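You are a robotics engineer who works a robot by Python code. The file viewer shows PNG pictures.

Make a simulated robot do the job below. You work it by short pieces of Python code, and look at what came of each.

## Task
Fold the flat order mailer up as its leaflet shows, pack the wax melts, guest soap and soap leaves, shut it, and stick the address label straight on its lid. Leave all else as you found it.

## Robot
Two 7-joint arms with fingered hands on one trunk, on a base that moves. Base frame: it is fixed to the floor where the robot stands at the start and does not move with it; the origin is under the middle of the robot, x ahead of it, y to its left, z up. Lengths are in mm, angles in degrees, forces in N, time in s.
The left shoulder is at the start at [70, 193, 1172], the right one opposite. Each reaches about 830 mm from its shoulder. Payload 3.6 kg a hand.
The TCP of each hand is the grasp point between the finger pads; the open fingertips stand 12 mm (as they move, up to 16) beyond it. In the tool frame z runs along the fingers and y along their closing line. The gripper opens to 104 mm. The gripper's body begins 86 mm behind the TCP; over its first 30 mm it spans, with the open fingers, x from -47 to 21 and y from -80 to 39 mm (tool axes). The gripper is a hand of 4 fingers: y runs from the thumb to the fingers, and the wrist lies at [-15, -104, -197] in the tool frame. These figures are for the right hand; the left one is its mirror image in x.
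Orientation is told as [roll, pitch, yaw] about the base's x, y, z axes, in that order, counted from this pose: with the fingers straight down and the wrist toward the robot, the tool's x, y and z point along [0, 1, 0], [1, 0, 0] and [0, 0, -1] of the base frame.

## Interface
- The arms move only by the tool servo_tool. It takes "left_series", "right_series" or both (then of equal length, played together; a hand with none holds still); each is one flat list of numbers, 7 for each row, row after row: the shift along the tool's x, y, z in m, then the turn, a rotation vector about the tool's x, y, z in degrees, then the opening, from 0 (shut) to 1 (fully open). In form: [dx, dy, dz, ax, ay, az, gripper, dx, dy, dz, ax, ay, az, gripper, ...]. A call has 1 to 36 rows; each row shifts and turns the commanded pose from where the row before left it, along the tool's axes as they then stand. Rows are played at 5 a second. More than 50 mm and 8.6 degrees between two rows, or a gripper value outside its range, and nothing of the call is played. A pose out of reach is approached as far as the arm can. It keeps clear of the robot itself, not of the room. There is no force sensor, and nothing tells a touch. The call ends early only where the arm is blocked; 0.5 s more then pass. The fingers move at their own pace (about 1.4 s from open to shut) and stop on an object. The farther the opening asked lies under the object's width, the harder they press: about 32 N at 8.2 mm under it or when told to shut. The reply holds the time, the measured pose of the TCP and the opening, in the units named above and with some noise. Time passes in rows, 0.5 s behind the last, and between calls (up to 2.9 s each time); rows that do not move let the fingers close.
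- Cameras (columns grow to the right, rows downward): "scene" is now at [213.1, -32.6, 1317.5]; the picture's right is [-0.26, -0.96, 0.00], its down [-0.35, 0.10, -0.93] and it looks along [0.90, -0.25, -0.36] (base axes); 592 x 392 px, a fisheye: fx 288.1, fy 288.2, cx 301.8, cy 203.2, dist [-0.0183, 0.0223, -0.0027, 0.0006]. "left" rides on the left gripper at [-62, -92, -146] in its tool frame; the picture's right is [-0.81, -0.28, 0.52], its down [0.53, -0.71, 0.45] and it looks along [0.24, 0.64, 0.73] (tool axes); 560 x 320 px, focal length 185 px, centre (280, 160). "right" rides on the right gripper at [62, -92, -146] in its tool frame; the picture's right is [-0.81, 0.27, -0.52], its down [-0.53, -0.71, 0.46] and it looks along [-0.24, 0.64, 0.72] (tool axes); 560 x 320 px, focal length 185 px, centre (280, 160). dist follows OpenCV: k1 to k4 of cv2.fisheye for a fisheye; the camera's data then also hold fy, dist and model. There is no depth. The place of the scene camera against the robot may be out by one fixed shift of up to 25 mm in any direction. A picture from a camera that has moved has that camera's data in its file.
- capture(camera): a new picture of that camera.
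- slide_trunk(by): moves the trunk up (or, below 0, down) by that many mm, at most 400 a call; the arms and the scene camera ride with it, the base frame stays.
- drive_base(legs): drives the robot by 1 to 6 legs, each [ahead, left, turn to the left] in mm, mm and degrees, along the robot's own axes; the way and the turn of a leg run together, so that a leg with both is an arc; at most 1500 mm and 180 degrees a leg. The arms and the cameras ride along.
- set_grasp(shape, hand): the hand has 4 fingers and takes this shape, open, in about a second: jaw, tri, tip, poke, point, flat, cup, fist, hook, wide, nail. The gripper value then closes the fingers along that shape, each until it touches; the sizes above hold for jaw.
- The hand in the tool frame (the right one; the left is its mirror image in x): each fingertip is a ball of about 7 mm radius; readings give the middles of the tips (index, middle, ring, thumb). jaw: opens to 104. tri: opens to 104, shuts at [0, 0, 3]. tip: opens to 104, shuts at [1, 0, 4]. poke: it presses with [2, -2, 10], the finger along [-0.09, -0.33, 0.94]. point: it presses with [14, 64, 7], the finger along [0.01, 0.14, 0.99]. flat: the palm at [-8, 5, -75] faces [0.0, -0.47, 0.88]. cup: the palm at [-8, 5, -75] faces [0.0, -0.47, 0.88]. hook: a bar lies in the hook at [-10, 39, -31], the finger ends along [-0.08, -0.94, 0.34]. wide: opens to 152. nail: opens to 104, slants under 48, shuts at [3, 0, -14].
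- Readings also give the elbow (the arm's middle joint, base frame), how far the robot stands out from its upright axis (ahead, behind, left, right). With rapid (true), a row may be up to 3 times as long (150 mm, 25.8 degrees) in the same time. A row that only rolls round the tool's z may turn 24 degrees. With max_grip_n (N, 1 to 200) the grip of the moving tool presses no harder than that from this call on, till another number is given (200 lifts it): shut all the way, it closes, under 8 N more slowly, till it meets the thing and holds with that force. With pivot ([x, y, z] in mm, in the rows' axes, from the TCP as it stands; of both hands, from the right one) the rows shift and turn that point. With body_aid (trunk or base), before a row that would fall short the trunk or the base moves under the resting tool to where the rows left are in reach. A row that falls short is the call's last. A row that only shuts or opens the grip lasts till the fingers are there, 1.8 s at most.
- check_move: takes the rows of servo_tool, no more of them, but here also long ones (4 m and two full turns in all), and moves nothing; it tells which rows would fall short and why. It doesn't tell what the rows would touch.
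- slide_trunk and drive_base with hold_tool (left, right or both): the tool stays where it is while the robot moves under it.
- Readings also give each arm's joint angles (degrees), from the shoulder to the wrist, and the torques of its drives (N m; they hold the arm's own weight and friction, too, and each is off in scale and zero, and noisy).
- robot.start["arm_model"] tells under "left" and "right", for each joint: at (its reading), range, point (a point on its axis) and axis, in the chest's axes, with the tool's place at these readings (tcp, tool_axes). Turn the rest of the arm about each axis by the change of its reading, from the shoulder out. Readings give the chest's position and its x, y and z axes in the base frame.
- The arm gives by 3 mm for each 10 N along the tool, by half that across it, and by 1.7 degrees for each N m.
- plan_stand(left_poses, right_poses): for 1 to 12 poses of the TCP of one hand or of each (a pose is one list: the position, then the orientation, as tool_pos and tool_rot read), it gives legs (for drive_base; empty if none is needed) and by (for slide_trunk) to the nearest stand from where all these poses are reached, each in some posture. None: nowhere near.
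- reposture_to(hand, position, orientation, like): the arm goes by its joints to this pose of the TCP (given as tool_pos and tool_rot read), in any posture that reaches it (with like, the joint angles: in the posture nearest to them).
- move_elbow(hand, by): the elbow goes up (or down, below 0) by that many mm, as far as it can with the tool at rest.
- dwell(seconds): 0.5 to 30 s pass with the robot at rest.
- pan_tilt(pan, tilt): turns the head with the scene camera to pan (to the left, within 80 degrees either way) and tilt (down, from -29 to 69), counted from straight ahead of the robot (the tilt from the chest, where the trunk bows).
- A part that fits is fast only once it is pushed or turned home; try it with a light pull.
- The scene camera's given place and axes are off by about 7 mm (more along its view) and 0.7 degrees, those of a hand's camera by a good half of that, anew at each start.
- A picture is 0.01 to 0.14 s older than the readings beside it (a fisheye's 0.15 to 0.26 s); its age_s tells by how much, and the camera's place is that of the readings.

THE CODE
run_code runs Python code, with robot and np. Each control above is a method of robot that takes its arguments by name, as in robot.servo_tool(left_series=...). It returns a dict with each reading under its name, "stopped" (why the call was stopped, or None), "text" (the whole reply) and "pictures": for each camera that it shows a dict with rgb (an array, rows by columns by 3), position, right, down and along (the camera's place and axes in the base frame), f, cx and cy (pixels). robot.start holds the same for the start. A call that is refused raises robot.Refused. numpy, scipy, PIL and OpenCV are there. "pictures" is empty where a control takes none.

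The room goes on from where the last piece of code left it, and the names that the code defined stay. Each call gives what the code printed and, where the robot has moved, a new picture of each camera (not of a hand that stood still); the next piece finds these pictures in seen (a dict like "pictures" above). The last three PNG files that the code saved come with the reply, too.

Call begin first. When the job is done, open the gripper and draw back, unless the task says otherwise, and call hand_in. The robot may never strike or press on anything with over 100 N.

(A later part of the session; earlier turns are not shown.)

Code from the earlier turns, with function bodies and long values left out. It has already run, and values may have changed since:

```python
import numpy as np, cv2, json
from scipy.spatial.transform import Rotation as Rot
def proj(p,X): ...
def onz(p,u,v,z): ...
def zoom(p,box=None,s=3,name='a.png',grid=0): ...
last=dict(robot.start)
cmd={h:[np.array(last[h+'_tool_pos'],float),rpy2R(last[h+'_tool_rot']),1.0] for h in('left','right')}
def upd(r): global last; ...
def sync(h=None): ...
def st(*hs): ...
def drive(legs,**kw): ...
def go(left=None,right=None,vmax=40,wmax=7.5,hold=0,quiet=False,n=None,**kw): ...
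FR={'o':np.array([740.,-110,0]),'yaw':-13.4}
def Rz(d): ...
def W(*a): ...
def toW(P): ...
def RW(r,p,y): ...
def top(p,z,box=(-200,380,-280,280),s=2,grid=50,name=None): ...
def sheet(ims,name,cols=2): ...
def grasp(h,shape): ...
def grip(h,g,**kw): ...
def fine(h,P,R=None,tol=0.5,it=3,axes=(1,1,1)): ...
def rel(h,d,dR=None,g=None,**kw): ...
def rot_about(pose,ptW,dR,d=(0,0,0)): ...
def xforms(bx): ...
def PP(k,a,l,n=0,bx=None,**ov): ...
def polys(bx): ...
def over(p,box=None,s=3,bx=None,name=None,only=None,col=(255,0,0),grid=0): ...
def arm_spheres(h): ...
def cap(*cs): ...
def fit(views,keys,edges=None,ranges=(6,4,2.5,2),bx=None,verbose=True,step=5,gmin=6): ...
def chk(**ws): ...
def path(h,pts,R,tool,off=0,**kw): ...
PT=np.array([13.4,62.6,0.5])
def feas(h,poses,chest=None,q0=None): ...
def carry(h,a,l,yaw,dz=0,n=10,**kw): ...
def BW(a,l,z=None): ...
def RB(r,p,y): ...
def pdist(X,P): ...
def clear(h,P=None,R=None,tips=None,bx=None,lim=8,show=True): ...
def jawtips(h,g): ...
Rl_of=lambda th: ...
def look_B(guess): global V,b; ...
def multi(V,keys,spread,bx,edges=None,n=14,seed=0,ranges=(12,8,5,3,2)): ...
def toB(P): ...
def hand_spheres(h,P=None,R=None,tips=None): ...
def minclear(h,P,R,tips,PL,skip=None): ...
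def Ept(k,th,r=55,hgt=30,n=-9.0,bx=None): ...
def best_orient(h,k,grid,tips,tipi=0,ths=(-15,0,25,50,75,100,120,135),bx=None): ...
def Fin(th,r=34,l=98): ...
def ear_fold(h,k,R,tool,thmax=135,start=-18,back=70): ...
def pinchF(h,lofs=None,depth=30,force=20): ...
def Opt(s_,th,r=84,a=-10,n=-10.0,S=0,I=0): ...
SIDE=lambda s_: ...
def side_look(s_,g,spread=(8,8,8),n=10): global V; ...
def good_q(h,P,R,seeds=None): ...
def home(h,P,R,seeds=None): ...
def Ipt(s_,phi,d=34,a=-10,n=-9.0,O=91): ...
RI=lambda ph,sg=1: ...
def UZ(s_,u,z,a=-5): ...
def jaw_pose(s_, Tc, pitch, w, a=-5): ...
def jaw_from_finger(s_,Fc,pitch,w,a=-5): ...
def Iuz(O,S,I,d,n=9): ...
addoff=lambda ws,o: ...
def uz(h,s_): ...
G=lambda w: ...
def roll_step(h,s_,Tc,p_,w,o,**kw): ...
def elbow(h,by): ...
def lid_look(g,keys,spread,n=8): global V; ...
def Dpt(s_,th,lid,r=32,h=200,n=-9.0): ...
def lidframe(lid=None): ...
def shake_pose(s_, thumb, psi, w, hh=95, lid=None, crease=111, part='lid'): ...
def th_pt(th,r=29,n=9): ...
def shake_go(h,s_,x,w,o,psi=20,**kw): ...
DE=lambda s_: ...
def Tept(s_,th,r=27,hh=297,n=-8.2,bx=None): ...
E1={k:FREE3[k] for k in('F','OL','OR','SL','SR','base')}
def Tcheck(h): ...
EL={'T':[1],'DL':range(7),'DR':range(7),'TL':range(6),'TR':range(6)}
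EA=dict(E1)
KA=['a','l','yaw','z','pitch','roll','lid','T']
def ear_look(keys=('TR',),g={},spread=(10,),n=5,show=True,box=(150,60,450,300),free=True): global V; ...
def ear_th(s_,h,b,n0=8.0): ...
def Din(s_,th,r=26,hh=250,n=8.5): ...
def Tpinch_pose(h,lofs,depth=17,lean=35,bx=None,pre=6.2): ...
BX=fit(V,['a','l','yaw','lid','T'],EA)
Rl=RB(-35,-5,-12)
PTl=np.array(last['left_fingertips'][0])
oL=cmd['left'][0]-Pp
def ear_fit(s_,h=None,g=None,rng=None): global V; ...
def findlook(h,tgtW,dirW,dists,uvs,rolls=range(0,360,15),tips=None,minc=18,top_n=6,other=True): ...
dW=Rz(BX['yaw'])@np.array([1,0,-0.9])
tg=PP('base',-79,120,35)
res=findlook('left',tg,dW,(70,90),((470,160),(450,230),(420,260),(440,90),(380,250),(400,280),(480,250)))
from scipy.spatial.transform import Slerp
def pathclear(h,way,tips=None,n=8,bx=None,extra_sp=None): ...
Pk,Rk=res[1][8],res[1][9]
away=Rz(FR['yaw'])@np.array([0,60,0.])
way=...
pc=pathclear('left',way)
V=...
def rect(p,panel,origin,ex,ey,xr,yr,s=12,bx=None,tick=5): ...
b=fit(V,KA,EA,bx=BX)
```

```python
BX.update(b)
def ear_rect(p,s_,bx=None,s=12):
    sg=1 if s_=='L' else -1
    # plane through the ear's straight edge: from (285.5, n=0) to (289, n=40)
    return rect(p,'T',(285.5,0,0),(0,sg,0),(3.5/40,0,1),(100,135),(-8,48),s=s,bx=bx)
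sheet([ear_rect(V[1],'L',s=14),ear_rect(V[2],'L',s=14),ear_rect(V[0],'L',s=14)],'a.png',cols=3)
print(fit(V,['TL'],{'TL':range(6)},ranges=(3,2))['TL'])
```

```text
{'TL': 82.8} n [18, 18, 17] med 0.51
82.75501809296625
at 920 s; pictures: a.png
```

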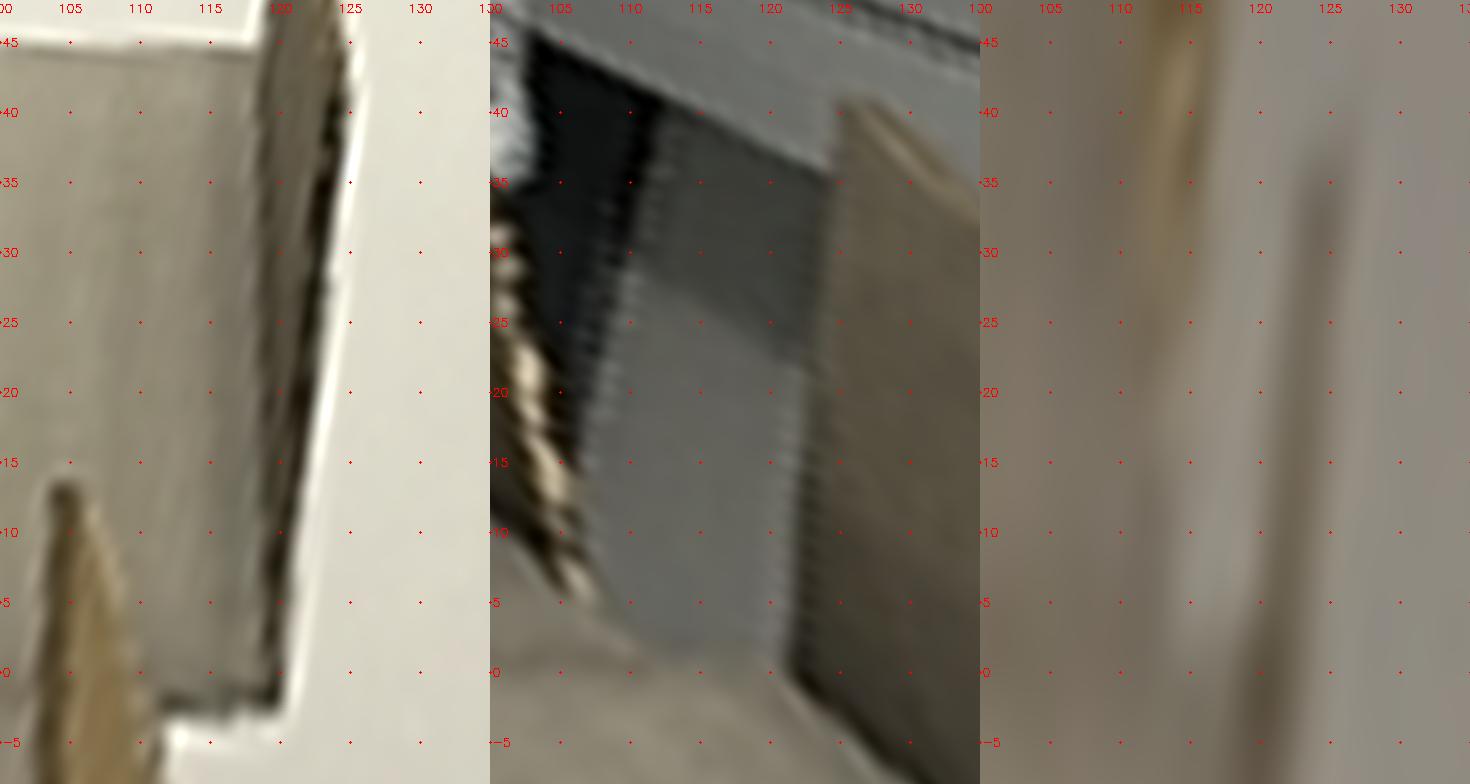

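```python
Ps=W(Tept('L',55,r=28))-Rl@PTl+oL
way=[(Pk+np.array([0,0,30.]),Rk,None),(Pk+away+np.array([0,0,60.]),Rk,None),(Ps+away,Rl,None),(Ps,Rl,None)]
pc=pathclear('left',way)
assert chk(left=way)
go(left=way,vmax=22,hold=2)
Pp=W(Tept('L',55,r=28))-Rl@PTl; fine('left',Pp,Rl); oL=cmd['left'][0]-Pp; print(oL)
def ear_push(s_,h,th,R_,PT_,o,r=27):
    path(h,[Tept(s_,t,r=r) for t in(75,88,100,110,118,th-3,th)],R_,PT_,off=o,vmax=4,hold=3)
    b0=dict(BX); ear_fit(s_,h); im=over(V[2 if s_=='L' else 1],(140,120,280,260) if s_=='L' else (280,120,420,260),s=4)
    path(h,[Tept(s_,t,r=28) for t in (115,100,85,70,55)],R_,PT_,off=o,vmax=6,hold=4)
    ear_fit(s_,rng=np.arange(76,104,1.5))
    sheet([im]+[ear_rect(p,s_,s=10) for p in V],'a.png',cols=4)
ear_push('L','left',127,Rl,PTl,oL)
```

```text
left box/table/other: [[(27.8, 'DL'), 77, 115], [(34.5, 'DL'), 99, 118], [(65.9, 'TL'), 99, 143], [(16.2, 'TL'), 99, 90]]
every row is in reach
left [694.7 148.8 989.8] [-35.1  -5.1  -7.1] err [ 0.6 -3.7  2.1] 0.1 w 0.1 q [54, 18, 4, 120, 40, -93, 35]
[-1.6  3.7 -1.9]
score 14448
{'a': -44.0, 'l': 64.2, 'yaw': 21.6, 'z': 2.4, 'pitch': 0.9, 'roll': -0.5, 'lid': 2.7, 'T': -4.2} n [254, 208, 64] med 0.27
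by fingertip [121.6  26.6 297. ]
TL 128.12920119451513 962 2nd 270
{'TL': 128.1} n [11, 11, 15] med 0.49
score 15119
{'a': -40.5, 'l': 67.0, 'yaw': 22.1, 'z': 0.2, 'pitch': -0.2, 'roll': -0.1, 'lid': 2.7, 'T': -4.5} n [247, 213, 72] med 0.32
TL 89.5 1476 2nd 826
{'TL': 88.6} n [18, 18, 16] med 0.49
at 933 s; pictures: scene, left
```

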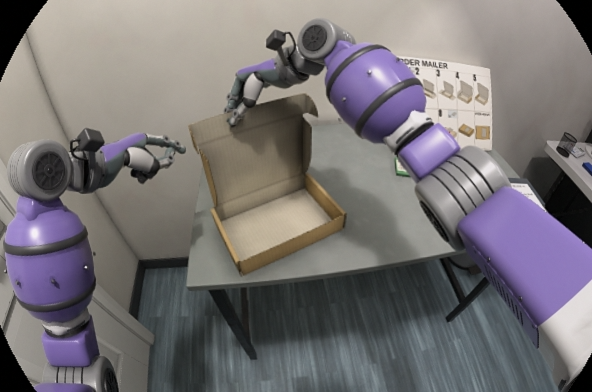

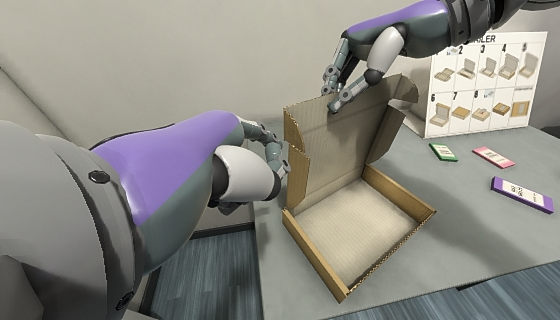

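```python
sheet([ear_rect(p,'L',s=11) for p in V]+[ear_rect(p,'R',s=11) for p in V[:2]],'a.png',cols=3)
print(fit(V,['TR'],{'TR':range(6)},ranges=(3,2))['TR'])
```

```text
{'TR': 86.1} n [18, 18, 0] med 0.25
86.08993603251942
at 933 s; pictures: a.png
```

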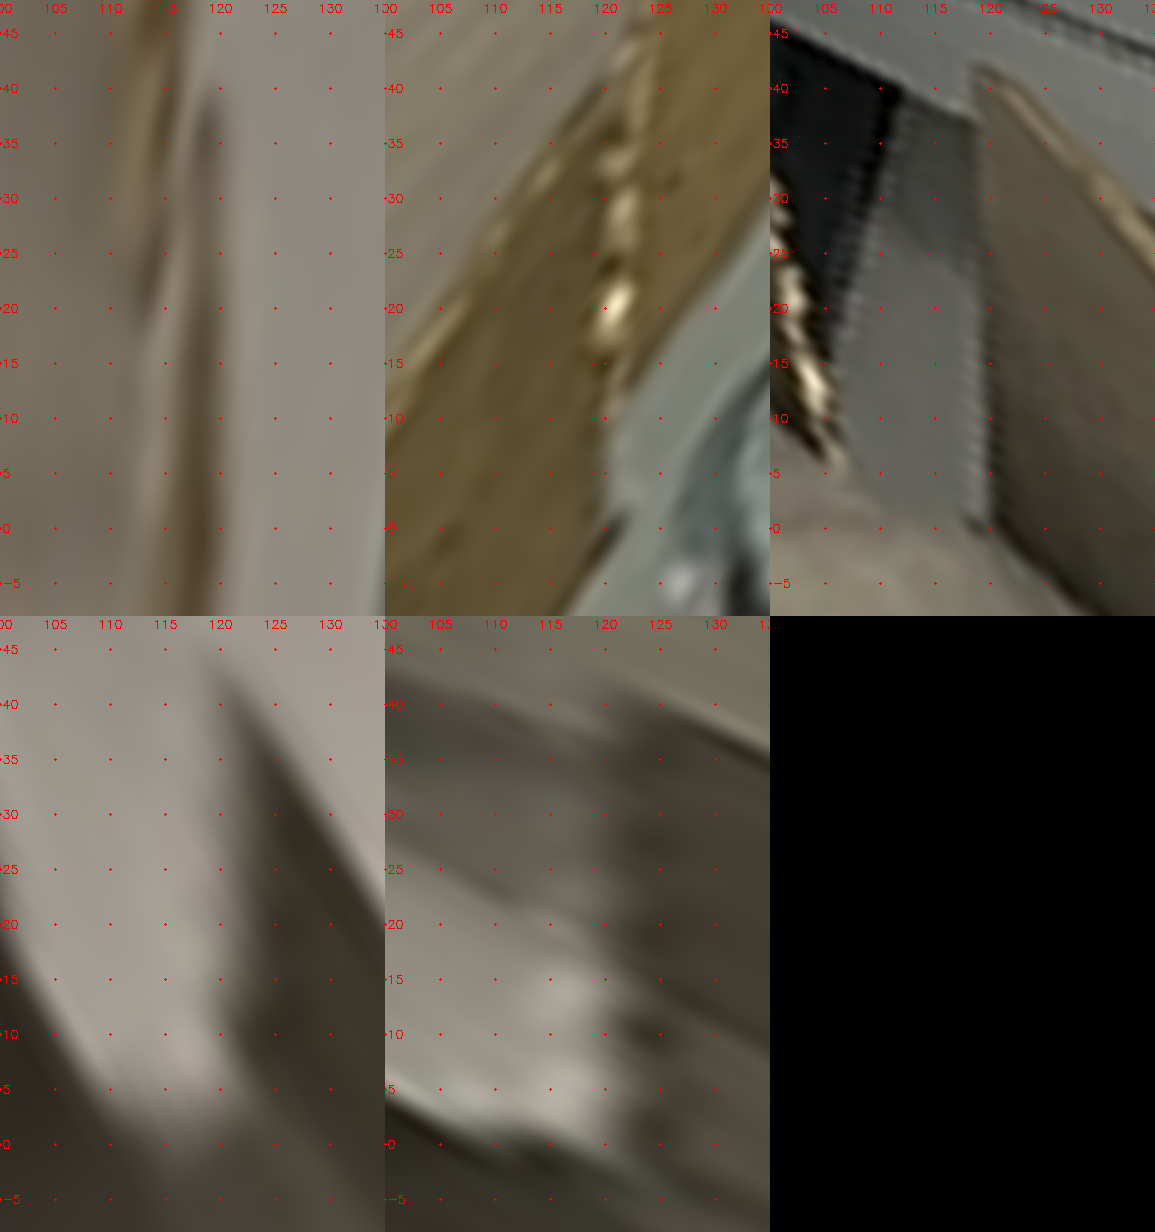

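```python
BX['TL']=89.5; BX['TR']=87
way=[(cmd['left'][0]+Rz(FR['yaw'])@np.array([20,70,50.]),RW(-30,-5,-5),None)]
pathclear('left',way); go(left=way,vmax=20,quiet=True)
c=np.array([BX['a'],BX['l'],0]); tgt=(-38,45,-10); d=np.array([tgt[0]-BX['a'],tgt[1]-BX['l'],0]); dy=tgt[2]-BX['yaw']
wl=[(*rot_about(cmd['right'],c,Rz(dy*t),d*t),None) for t in np.linspace(0,1,9)[1:]]
print(feas('right',[w[:2] for w in wl[::2]+wl[-1:]]))
assert chk(right=wl)
carry('right',*tgt,n=16,vmax=6,wmax=2.5)
grip('right',0.3,hold=3)
rel('right',(0,0,55),vmax=12,hold=1)
grasp('left','jaw'); grip('left',0.3,hold=2)
V=cap('scene','left','right'); b=dict(BX); b.update(z=0,pitch=0,roll=0,T=-3,lid=4)
b=multi(V,['a','l','yaw'],[10,10,4],b,E1,n=10); b=multi(V,['lid','T'],[3,5],b,EL,n=5); BX.update(b)
sheet([over(V[0],(120,60,420,300),s=2),over(V[1],(260,60,560,300),s=2),over(V[2],(0,60,300,300),s=2)],'a.png',cols=3)
```

```text
left box/table/other: [[(24.7, 'TL'), 99, 95]]
[(0.0, [95, 8, -37, 61, 64, -68, 20]), (0.0, [93, 10, -37, 67, 57, -67, 30]), (0.0, [91, 12, -37, 72, 50, -67, 40]), (0.0, [89, 13, -37, 76, 42, -68, 50]), (0.0, [89, 14, -37, 78, 39, -69, 54])]
every row is in reach
right [ 805.2  -37.4 1019.9] [ 35.2  -3.8 -19.8] err [-0.6  0.   0.9] 0.1 w 0.0 q [90, 15, -39, 78, 40, -68, 56]
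score 8446
{'a': -31.6, 'l': 47.4, 'yaw': -11.6} n [122, 130, 15] med 0.47
score 12266
{'lid': 4.1, 'T': 0.6} n [158, 152, 69] med 0.45
at 944 s; pictures: scene, right, left, a.png
```

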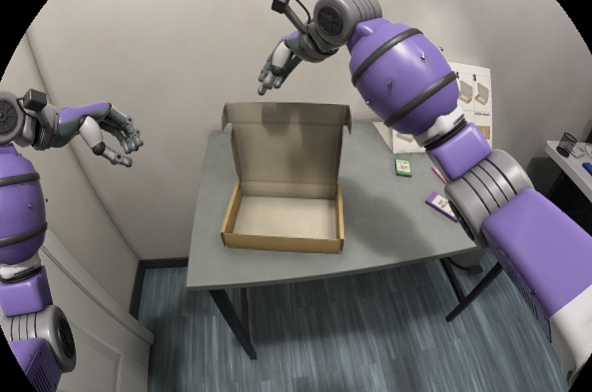

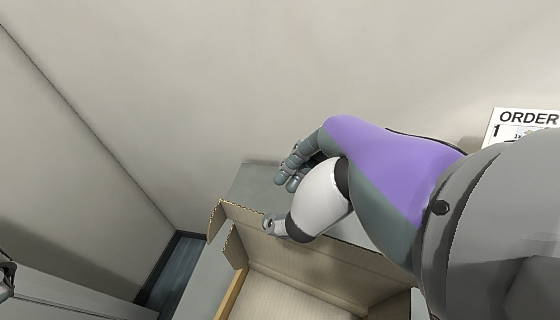

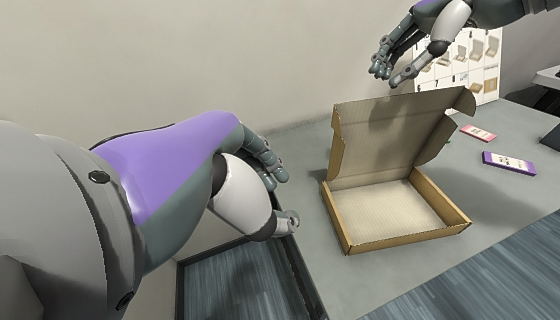

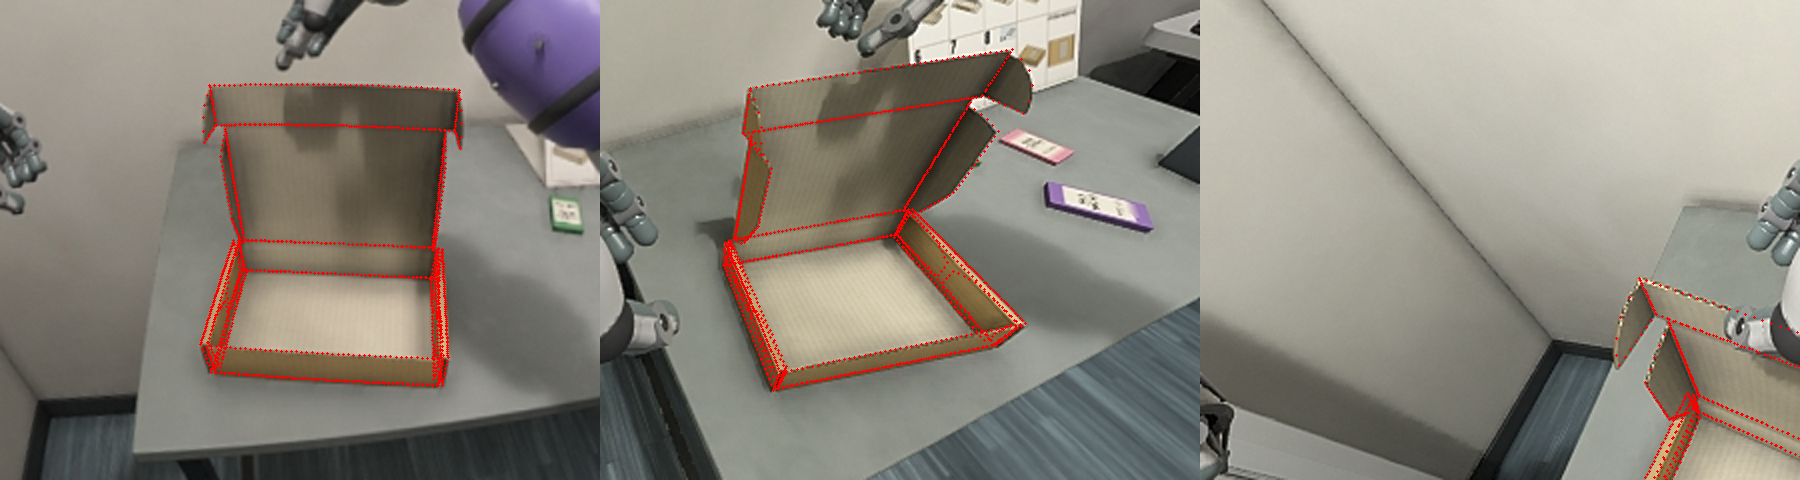

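```python
dW=Rz(BX['yaw'])@np.array([1,0,-0.9]); tg=PP('base',-79,-121,33)
Rmid=RW(0,-10,0); Pmid=W(-20,-190,1030)
way=[(W(BW(40,-120,1085)),cmd['right'][1],None),(Pmid,Rmid,None)]
pathclear('right',way); assert chk(right=way); go(right=way,vmax=28)
res=findlook('right',tg,dW,(75,),((90,160),(110,160),(110,200),(90,120)),rolls=range(0,360,10))
```

```text
right box/table/other: [[(24.9, 'T'), 99, 235], [(35.2, 'T'), 99, 367]]
every row is in reach
right [ 678.4 -278.7 1029.6] [  0.1  -9.7 -12.2] err [-0.4 -2.3 -0.4] 0.4 w 30.9 q [86, 47, -35, 100, 45, -82, 31]
108 (75, (90, 120), 320, 66, 28.0, 335, [70, 39, -70, 105, -26, -81, 38]) [ -43.2 -155.3  870.2] [-56.9 -20.2   9. ]
118 (75, (110, 160), 330, 53, 30.2, 352, [65, 41, -64, 105, -26, -72, 46]) [ -39.4 -149.5  852.8] [-45.9 -25.6   6.7]
122 (75, (90, 120), 330, 60, 47.2, 341, [68, 40, -68, 106, -26, -85, 46]) [ -57.1 -171.3  858.6] [-49.8 -23.7  -0.3]
123 (75, (90, 160), 330, 62, 32.6, 352, [66, 41, -65, 106, -29, -74, 47]) [ -40.5 -151.7  862.5] [-48.3 -27.8   7. ]
124 (75, (110, 160), 340, 41, 50.6, 359, [63, 41, -63, 106, -26, -76, 54]) [ -52.1 -163.8  842.2] [-38.4 -28.8  -3.5]
129 (75, (90, 160), 340, 50, 53.0, 358, [64, 41, -64, 106, -29, -79, 56]) [ -53.7 -167.1  851.4] [-40.6 -31.1  -3.5]
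at 947 s; pictures: scene, right
```

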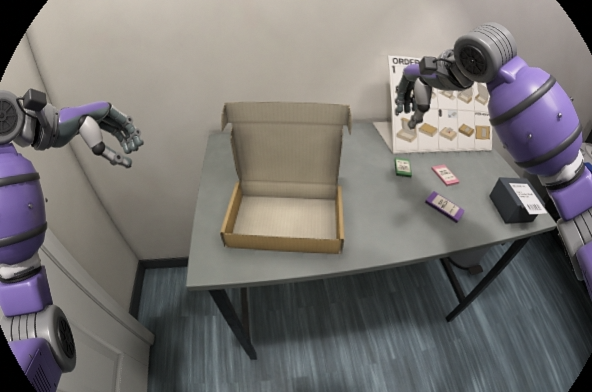

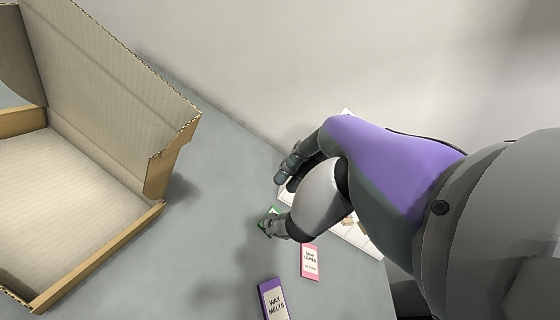

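```python
Pk,Rk=res[3][8],res[3][9]; awayR=Rz(FR['yaw'])@np.array([0,-45,0.])
way=[(Pk+awayR+np.array([0,0,70.]),Rk,None),(Pk+np.array([0,0,30.]),Rk,None),(Pk,Rk,None)]
pc=pathclear('right',way)
assert min(m[0][0] for m in pc)>12 and chk(right=way)
go(right=way,vmax=22,hold=1); fine('right',Pk,Rk); upd(robot.dwell(seconds=0.5))
V=cap('scene','left','right'); BX=fit(V,['a','l','yaw','lid','T'],EA)
print('cam in box',toB(toW(V[2]['position'])))
sheet([rect(V[2],'base',(-79.5,0,0),(0,-1,0),(0,0,1),(100,135),(5,58),s=14),ear_rect(V[2],'R',s=14),ear_rect(V[1],'L',s=14)],'a.png',cols=3)
```

```text
right box/table/other: [[(53.5, 'TR'), 99, 369], [(32.4, 'DR'), 92, 346], [(32.4, 'DR'), 62, 346]]
every row is in reach
right [ 666.8 -235.   863.1] [-48.4 -27.9   6.9] err [-0.3 -0.5  0.6] 0.2 w 30.9 q [62, 40, -61, 106, -31, -73, 45]
{'a': -31.8, 'l': 47.4, 'yaw': -11.4, 'lid': 3.6, 'T': 1.6} n [260, 275, 124] med 0.39
cam in box [-133.8 -118.3   84.8]
at 952 s; pictures: scene, right, a.png
```

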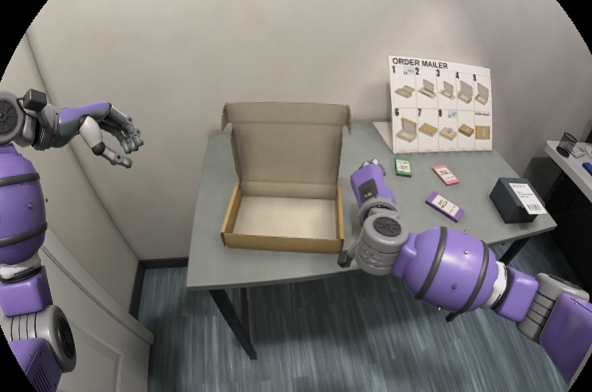

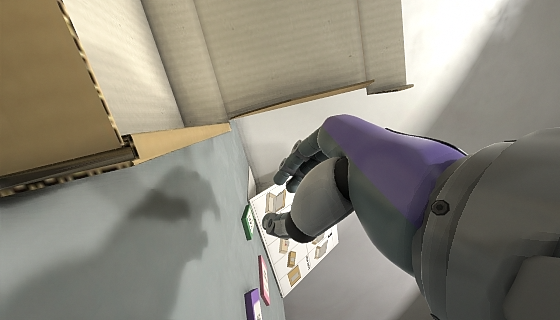

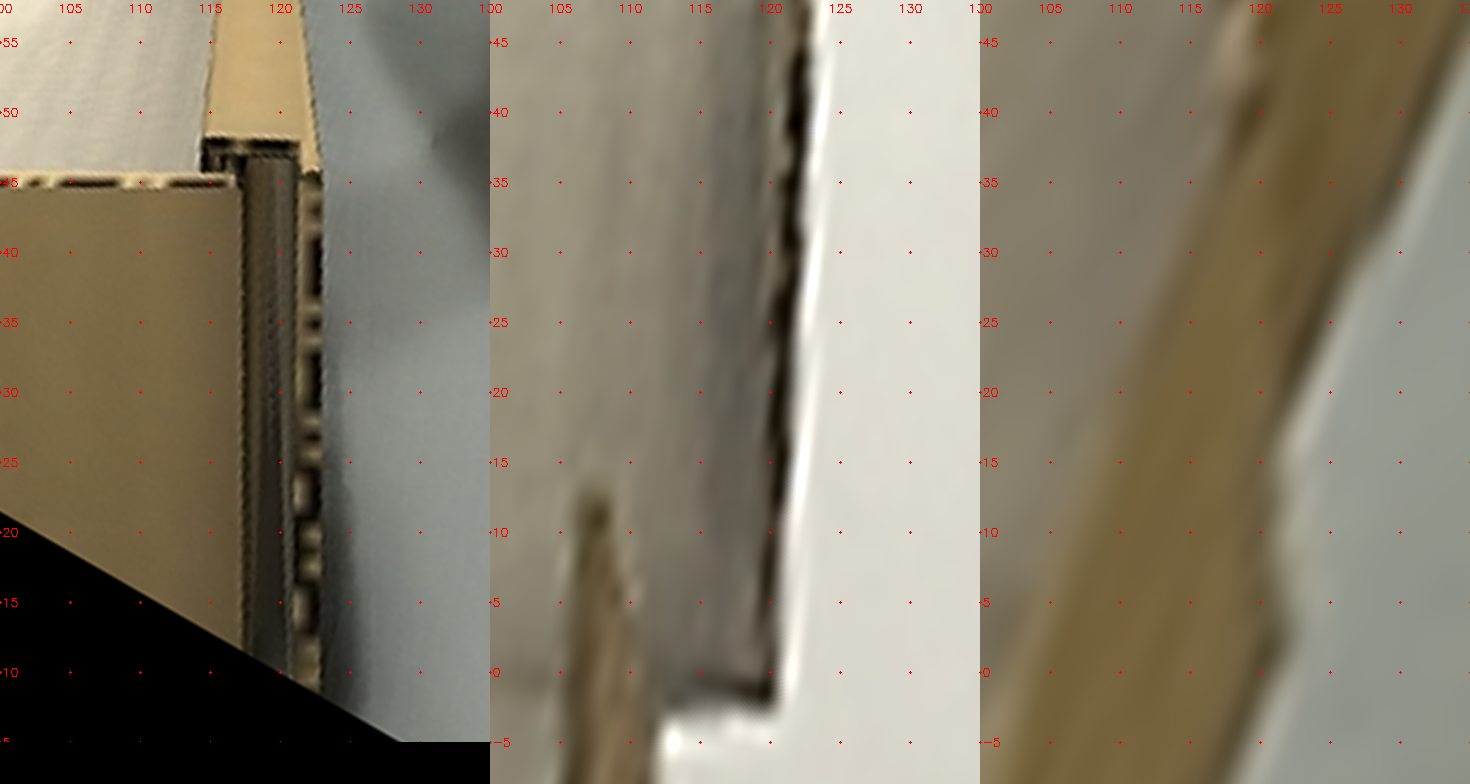

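```python
BX['TR']=86.7
Rr=RB(35,-5,12)
Pfar=W(BW(60,-215,1020))-Rr@PT
way=[(Pk+np.array([0,0,30.]),Rk,None),(Pk+awayR+np.array([0,0,70.]),Rk,None),(Pfar,Rr,None)]
pathclear('right',way); assert chk(right=way)
P,R=Tpinch_pose('left',-40)
wl=[(W(BW(40,130,1100)),R,0.3),(P+np.array([0,0,55.]),R,0.3)]
pathclear('left',wl); assert chk(left=wl)
go(right=way,vmax=25,quiet=True)
if last['right_joint angles'][1]>55: elbow('right',-100)
grasp('right','point')
go(left=wl,vmax=25,hold=1,quiet=True)
fine('left',P+np.array([0,0,50.]),R,tol=0.7)
rel('left',(0,0,-50),vmax=10,hold=1); print(fine('left',P,R,tol=0.7), toW(P))
grip('left',0.0,max_grip_n=200,hold=8); st()
V=cap('scene','left','right')
b=multi(V,KA,[8,8,2,2,2,1,2,4],dict(BX,a=BX['a']-10,z=3,pitch=2),EA,n=10,ranges=(8,5,3,2)); BX.update(b); Tcheck('left')
sheet([over(V[0],(120,60,420,300),s=2),over(V[1],(260,60,560,300),s=2),over(V[2],(0,60,300,300),s=2)],'a.png',cols=3)
```

```text
right box/table/other: [[(32.1, 'DR'), 66, 346], [(37.5, 'DR'), 97, 350], [(63.7, 'TR'), 99, 379]]
every row is in reach
left box/table/other: [[(53.9, 'T'), 99, 299], [(29.6, 'T'), 99, 165]]
every row is in reach
right [60, 40, 2, 100, 68, -82, 23]
[  35.4   -4.6 1018.7] [  36.8   -5.5 1019.1]
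left [ 772.7 -107.4 1018.6] [-34.6  -5.8 -28.5] err [-0.6 -3.   0.8] 0.3 w 0.0 q [91, 4, -32, 66, 51, -67, 27]
right [ 623.8 -262.9 1006.8] [ 34.9  -4.9 -11.9] err [ 0.3 -1.6 -0.5] 0.2 w 95.9 q [60, 40, 1, 100, 68, -82, 23]
score 17882
{'a': -49.3, 'l': 47.3, 'yaw': -7.7, 'z': 3.5, 'pitch': 1.5, 'roll': 0.3, 'lid': 2.9, 'T': -3.6} n [259, 87, 288] med 0.29
left tips in T frame [[313.8, -48.1, -5.2], [306.4, -33.3, -7.1], [298.2, -16.8, -6.8], [312.5, -41.8, 5.1]]
at 970 s; pictures: scene, right, left, a.png
```

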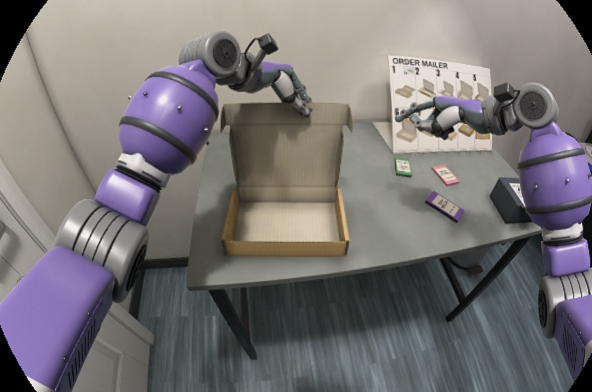

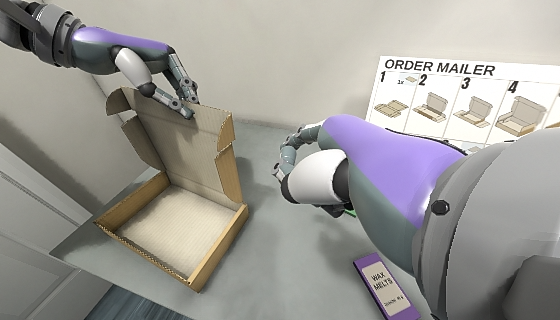

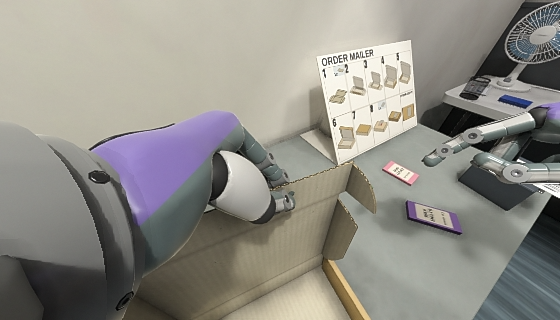

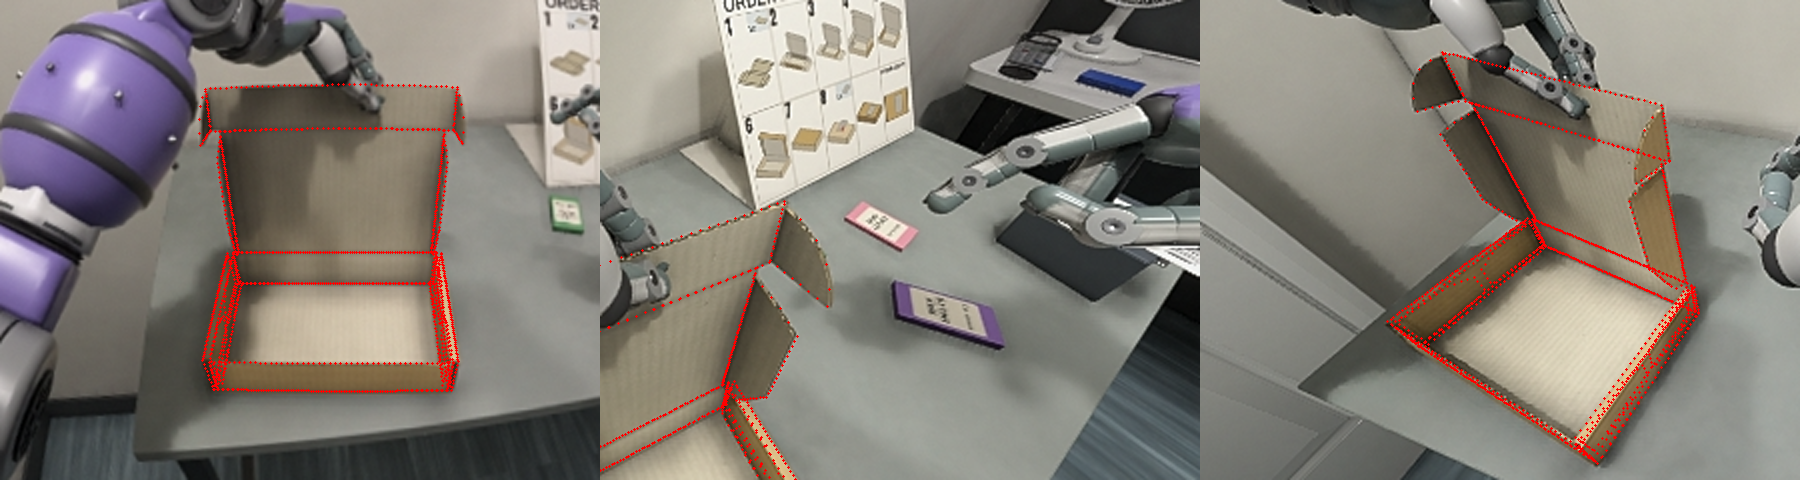

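```python
PTr=np.array(last['right_fingertips'][0]); Rr=RB(35,-5,12)
Pp=W(Tept('R',55,r=28))-Rr@PTr
go(right=(Pp,Rr,None),vmax=15,hold=1,quiet=True); fine('right',Pp,Rr); oR=cmd['right'][0]-Pp
b=ear_fit('R',rng=np.arange(76,104,1.5)); im0=ear_rect(V[1],'R',s=10)
path('right',[Tept('R',t,r=27) for t in(75,88,100,110,118)],Rr,PTr,off=oR,vmax=4,hold=3)
b=ear_fit('R','right'); im1=over(V[1],(280,120,420,260),s=4)
path('right',[Tept('R',t,r=27) for t in(118,121)],Rr,PTr,off=oR,vmax=2,hold=1)
b=ear_fit('R','right'); im2=over(V[1],(280,120,420,260),s=4)
sheet([im0,im1,im2],'a.png',cols=3)
```

```text
score 16170
{'a': -49.0, 'l': 46.4, 'yaw': -6.9, 'z': 3.5, 'pitch': 1.2, 'roll': 0.6, 'lid': 2.8, 'T': -3.4} n [237, 69, 266] med 0.26
TR 88.0 1680 2nd 928
{'TR': 87.1} n [18, 17, 15] med 0.51
score 15356
{'a': -47.1, 'l': 45.8, 'yaw': -7.6, 'z': 2.0, 'pitch': 0.6, 'roll': 0.2, 'lid': 2.4, 'T': -2.8} n [241, 69, 249] med 0.26
by fingertip [112.5  27.  297.4]
TR 117.49066020020175 1197 2nd 749
{'TR': 118.0} n [12, 18, 12] med 0.61
score 14557
{'a': -44.9, 'l': 47.4, 'yaw': -7.8, 'z': 1.9, 'pitch': 0.2, 'roll': 0.5, 'lid': 2.5, 'T': -3.2} n [239, 68, 242] med 0.37
by fingertip [117.   27.4 297.3]
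TR 122.0209841223426 1129 2nd 519
{'TR': 122.6} n [11, 16, 12] med 0.6
at 977 s; pictures: scene, right, a.png
```

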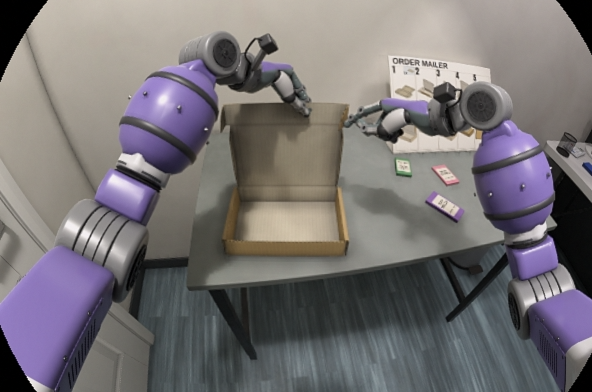

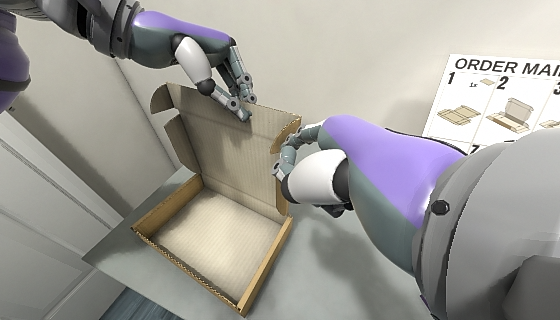

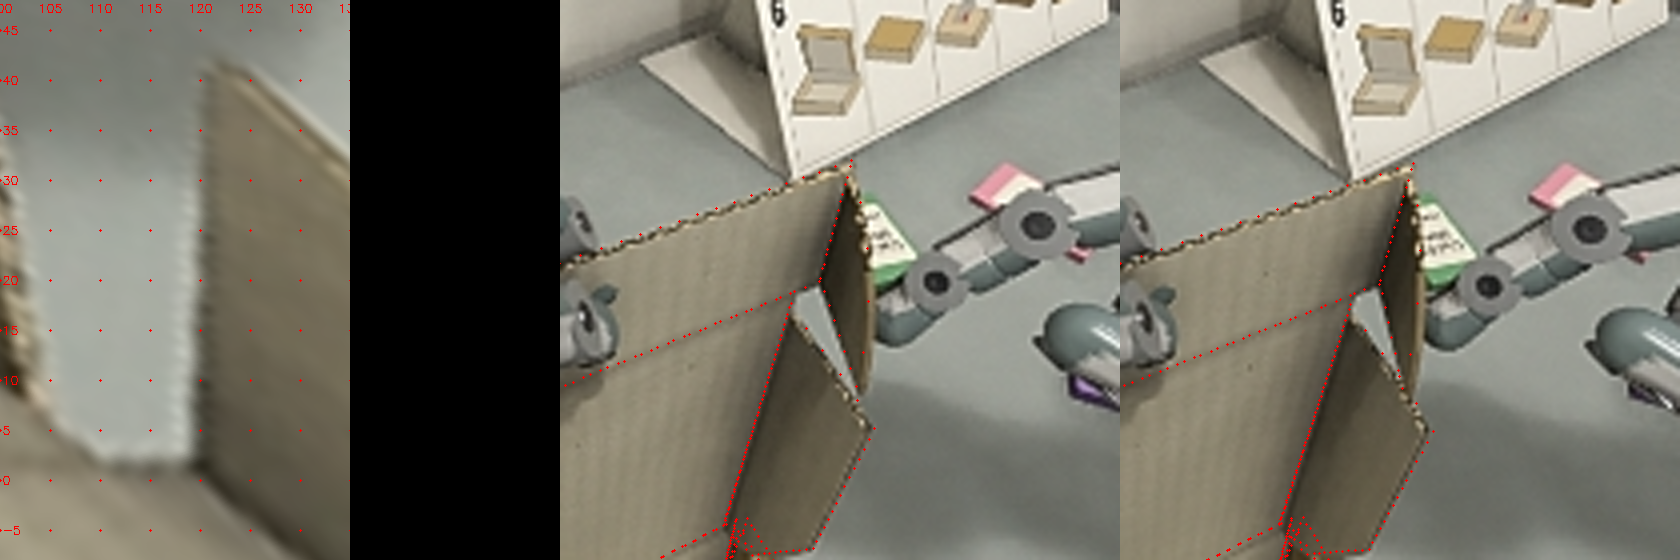

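```python
path('right',[Tept('R',t,r=27) for t in(122,125)],Rr,PTr,off=oR,vmax=2,hold=1)
b=ear_fit('R','right'); BXp=dict(BX); Ppush=cmd['right'][0].copy()
path('right',[Tept('R',t,r=28) for t in (115,100,85,70,55)],Rr,PTr,off=oR,vmax=6,hold=4)
b=ear_fit('R',rng=np.arange(76,104,1.5))
sheet([im0,ear_rect(V[1],'R',s=10)],'a.png')
```

```text
score 15073
{'a': -43.1, 'l': 46.6, 'yaw': -7.8, 'z': 0.2, 'pitch': -0.2, 'roll': 0.3, 'lid': 2.5, 'T': -3.8} n [241, 69, 240] med 0.29
by fingertip [121.   27.1 298.8]
TR 126.00743421825199 1012 2nd 574
{'TR': 126.6} n [12, 15, 12] med 0.7
score 15640
{'a': -41.5, 'l': 47.3, 'yaw': -9.8, 'z': 0.3, 'pitch': 0.0, 'roll': -0.2, 'lid': 2.8, 'T': -3.3} n [239, 70, 260] med 0.42
TR 92.5 1537 2nd 694
{'TR': 92.3} n [18, 17, 18] med 0.62
at 981 s; pictures: scene, right, a.png
```

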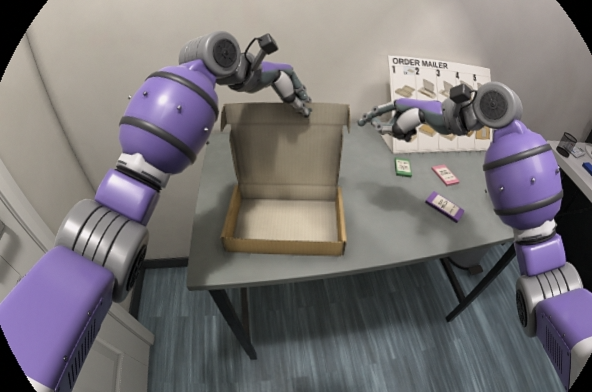

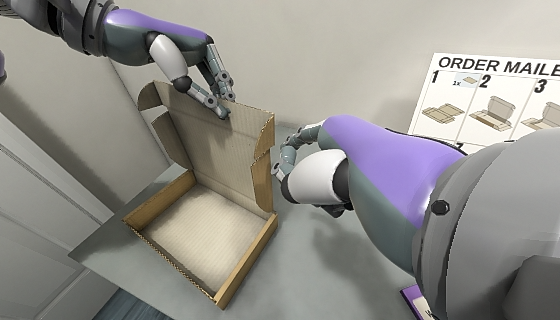

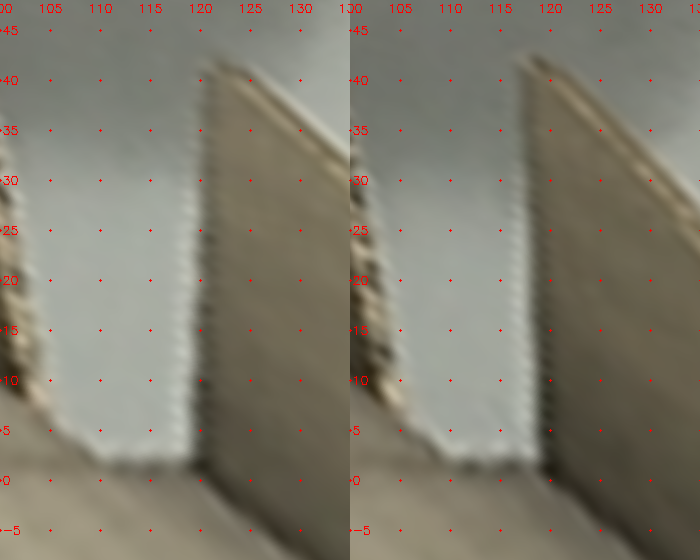

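```python
BX['TR']=91
way=[(W(-20,-260,1040)-RW(20,-10,0)@PTr,RW(20,-10,0),None)]
pathclear('right',way); assert chk(right=way); go(right=way,vmax=20,quiet=True)
c=np.array([BX['a'],BX['l'],0]); tgt=(-48,-5,0); d=np.array([tgt[0]-BX['a'],tgt[1]-BX['l'],0]); dy=tgt[2]-BX['yaw']
wl=[(*rot_about(cmd['left'],c,Rz(dy*t),d*t),None) for t in np.linspace(0,1,9)[1:]]
print(feas('left',[w[:2] for w in wl[-1:]]))
assert chk(left=wl)
carry('left',*tgt,n=12,vmax=6,wmax=2.5)
grip('left',0.3,hold=3)
rel('left',(0,0,55),vmax=12,hold=1)
way=[(W(-20,170,1090),RW(-20,-5,-10),None),(W(-120,230,1020),RW(0,-10,-10),None)]
pathclear('left',way); assert chk(left=way); go(left=way,vmax=28,quiet=True)
grasp('right','jaw'); grip('right',0.6,hold=2)
V=cap('scene','left','right'); b=dict(BX); b.update(z=0,pitch=0,roll=0,T=-1,lid=4)
b=multi(V,['a','l','yaw'],[10,10,4],b,E1,n=10); b=multi(V,['lid','T'],[3,5],b,EL,n=5); BX.update(b)
sheet([over(V[0],(180,60,480,300),s=2),over(V[1],(260,20,560,260),s=2),over(V[2],(0,60,300,300),s=2)],'a.png',cols=3); st()
```

```text
right box/table/other: [[(35.7, 'TR'), 99, 105]]
every row is in reach
[(0.0, [89, 0, -35, 69, 37, -66, 43])]
every row is in reach
left [ 763.9 -146.2 1019.5] [-34.9  -5.5 -19.1] err [-1.9 -4.1  1.7] 0.4 w 0.0 q [90, 0, -35, 69, 37, -66, 43]
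left box/table/other: [[(24.6, 'T'), 99, 236], [(71.1, 'TL'), 99, 409]]
every row is in reach
score 12363
{'a': -42.9, 'l': -5.0, 'yaw': -0.4} n [122, 120, 158] med 0.48
score 10941
{'lid': 3.8, 'T': -3.3} n [152, 108, 156] med 0.5
left [ 672.5  154.1 1022.6] [ -0.2 -10.  -22.7] err [ 1.2 -1.2  2.6] 0.4 w 31.7 q [78, 44, -33, 128, 43, -95, 43]
right [ 602.8 -345.7 1024.5] [ 20.1 -10.2 -12.5] err [ 0.8 -0.7 -0.7] 0.2 w 62.8 q [60, 49, 4, 100, 65, -82, 14]
at 995 s; pictures: scene, right, left, a.png
```

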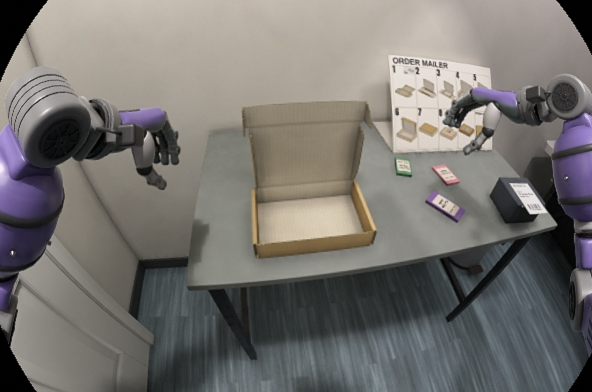

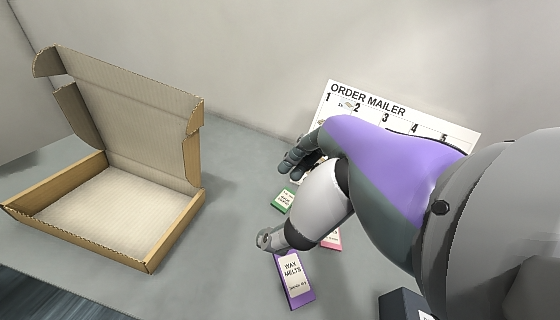

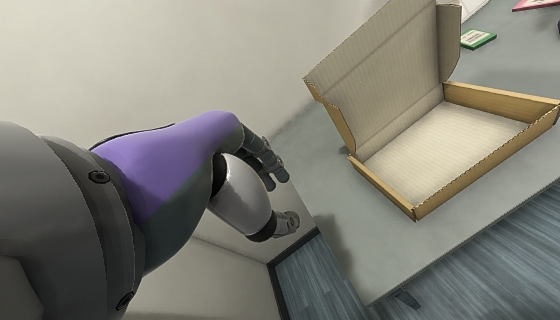

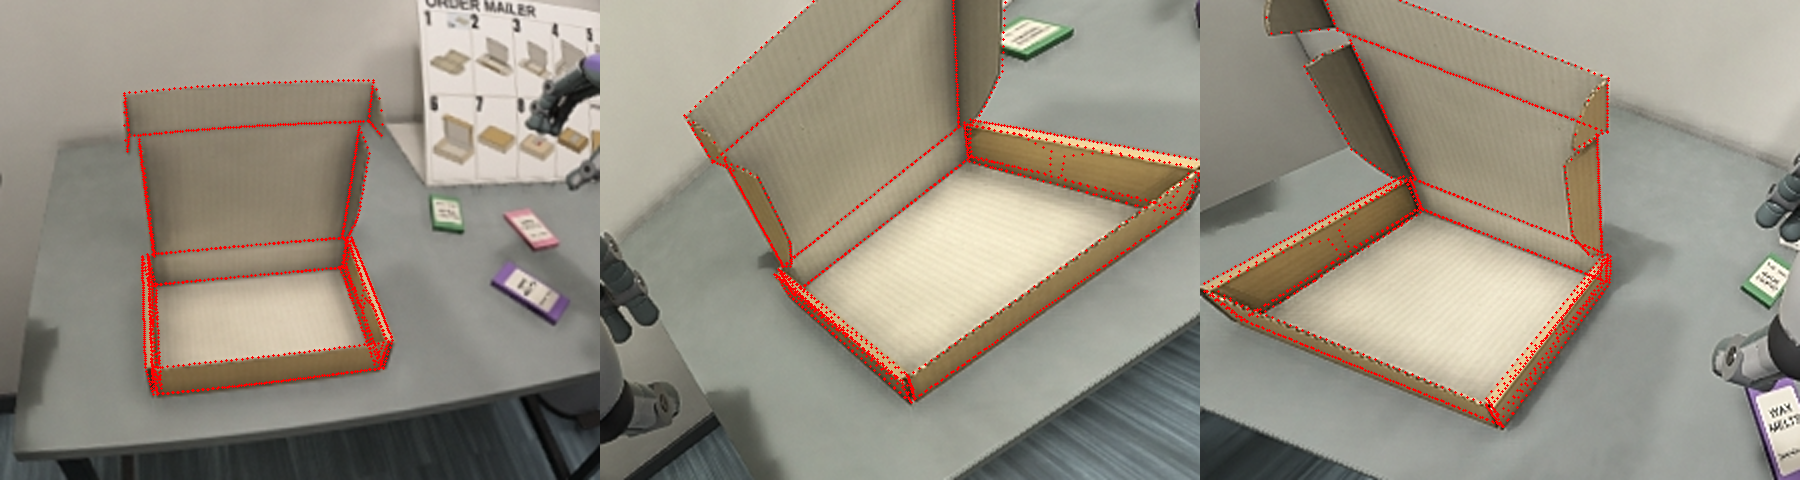

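```python
print('side table corner',toW(onz(V[0],547,143,750)),'dispenser',toW(onz(V[0],505,222,780)))
way=[(W(-110,390,1090),RW(-10,-10,0),0.3)]
assert chk(left=way); go(left=way,vmax=30,quiet=True); elbow('left',-150); elbow('right',-100)
print(last['robot x, y, heading'],last['stands out'])
drive([[66,-205,0.9]])
r=upd(robot.pan_tilt(pan=-8,tilt=50)); sync()
V=cap('scene','left','right')
b=multi(V,['a','l','yaw'],[6,6,2],BX,E1,n=6); BX.update(b)
print(toW([*last['robot x, y, heading'][:2],0]))
sheet([over(V[0],s=2)],'a.png',cols=1); st()
```

```text
side table corner [  291.1 -1253.3   750. ] dispenser [-126.8 -531.1  780. ]
every row is in reach
NOTE left hand out of reach, approached as far as the arm can: row 1
left [71, 30, 14, 115, 41, -114, 11]
NOTE right hand out of reach, approached as far as the arm can: row 1
right [63, 32, 17, 99, 51, -96, 4]
[130.3, 119.4, -13.3] [630.0, 260.0, 435.0, 495.0]
base [149.5, -96.8, -12.3] [631.0, 260.0, 435.0, 495.0]
score 9181
{'a': -44.1, 'l': -3.3, 'yaw': -0.5} n [159, 101, 56] med 0.42
[-575.5 -128.5    0. ]
left [ 728.8  101.  1091.5] [-10.3 -10.  -11.5] err [0. 0. 0.] 0.0 w 31.7 q [71, 30, 14, 115, 42, -114, 11]
right [ 626.8 -557.1 1024.4] [ 20.1 -10.1 -11.5] err [0. 0. 0.] 0.0 w 62.8 q [63, 32, 17, 99, 51, -96, 4]
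at 1003 s; pictures: scene, right, left, a.png
```

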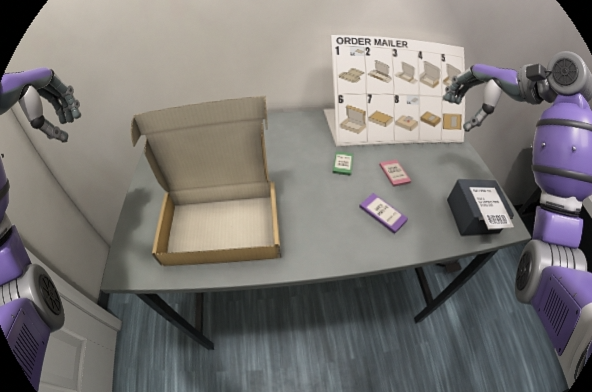

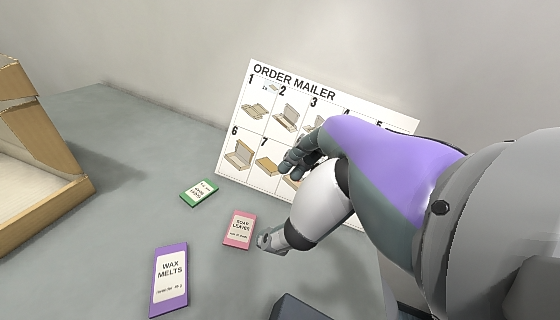

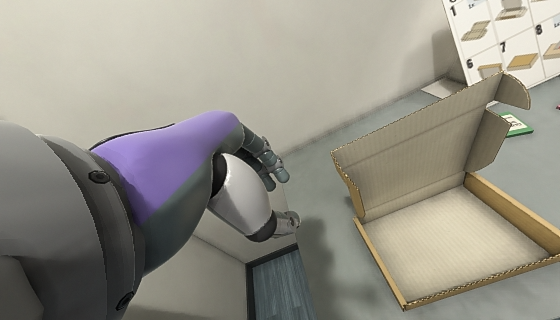

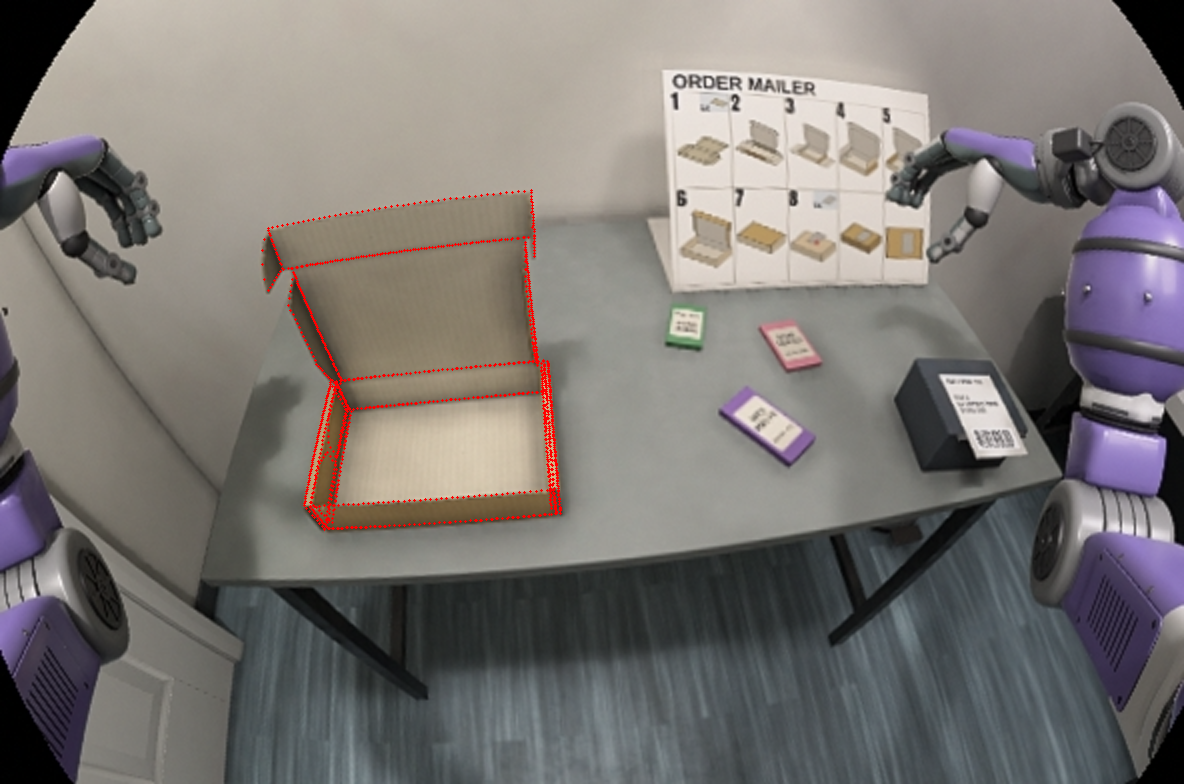

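```python
VA=[V[0],V[2]]
Ra=RW(15,5,5)
way=[(W(50,-420,905),Ra,0.6)]
print(feas('right',[way[0][:2]])); assert chk(right=way); go(right=way,vmax=25,hold=3)
VA.append(cap('right'))
way=[(W(-10,-400,900),RW(0,0,-15),0.6)]
assert chk(right=way); go(right=way,vmax=25,hold=3)
VA.append(cap('right'))
bx_=(-130,200,-500,-220)
sheet([top(p,790,bx_,2,50) for p in (VA[0],VA[2],VA[3])],'a.png',cols=3)
sheet([zoom(VA[2],(0,60,330,320),2.5,None),zoom(VA[3],(0,60,330,320),2.5,None)],'b.png')
```

```text
[(0.0, [70, 25, 0, 76, 39, -89, -1])]
every row is in reach
right [ 700.4 -514.9  907.7] [14.8  5.2 -7.2] err [2.6 1.1 2.7] 0.4 w 62.8 q [71, 26, -2, 75, 40, -89, -1]
every row is in reach
right [ 644.4 -482.7  900.8] [ -0.1   0.1 -27.4] err [0.9 0.9 0.8] 0.1 w 62.8 q [56, 25, -9, 107, 14, -97, 26]
at 1006 s; pictures: scene, right, a.png, b.png
```

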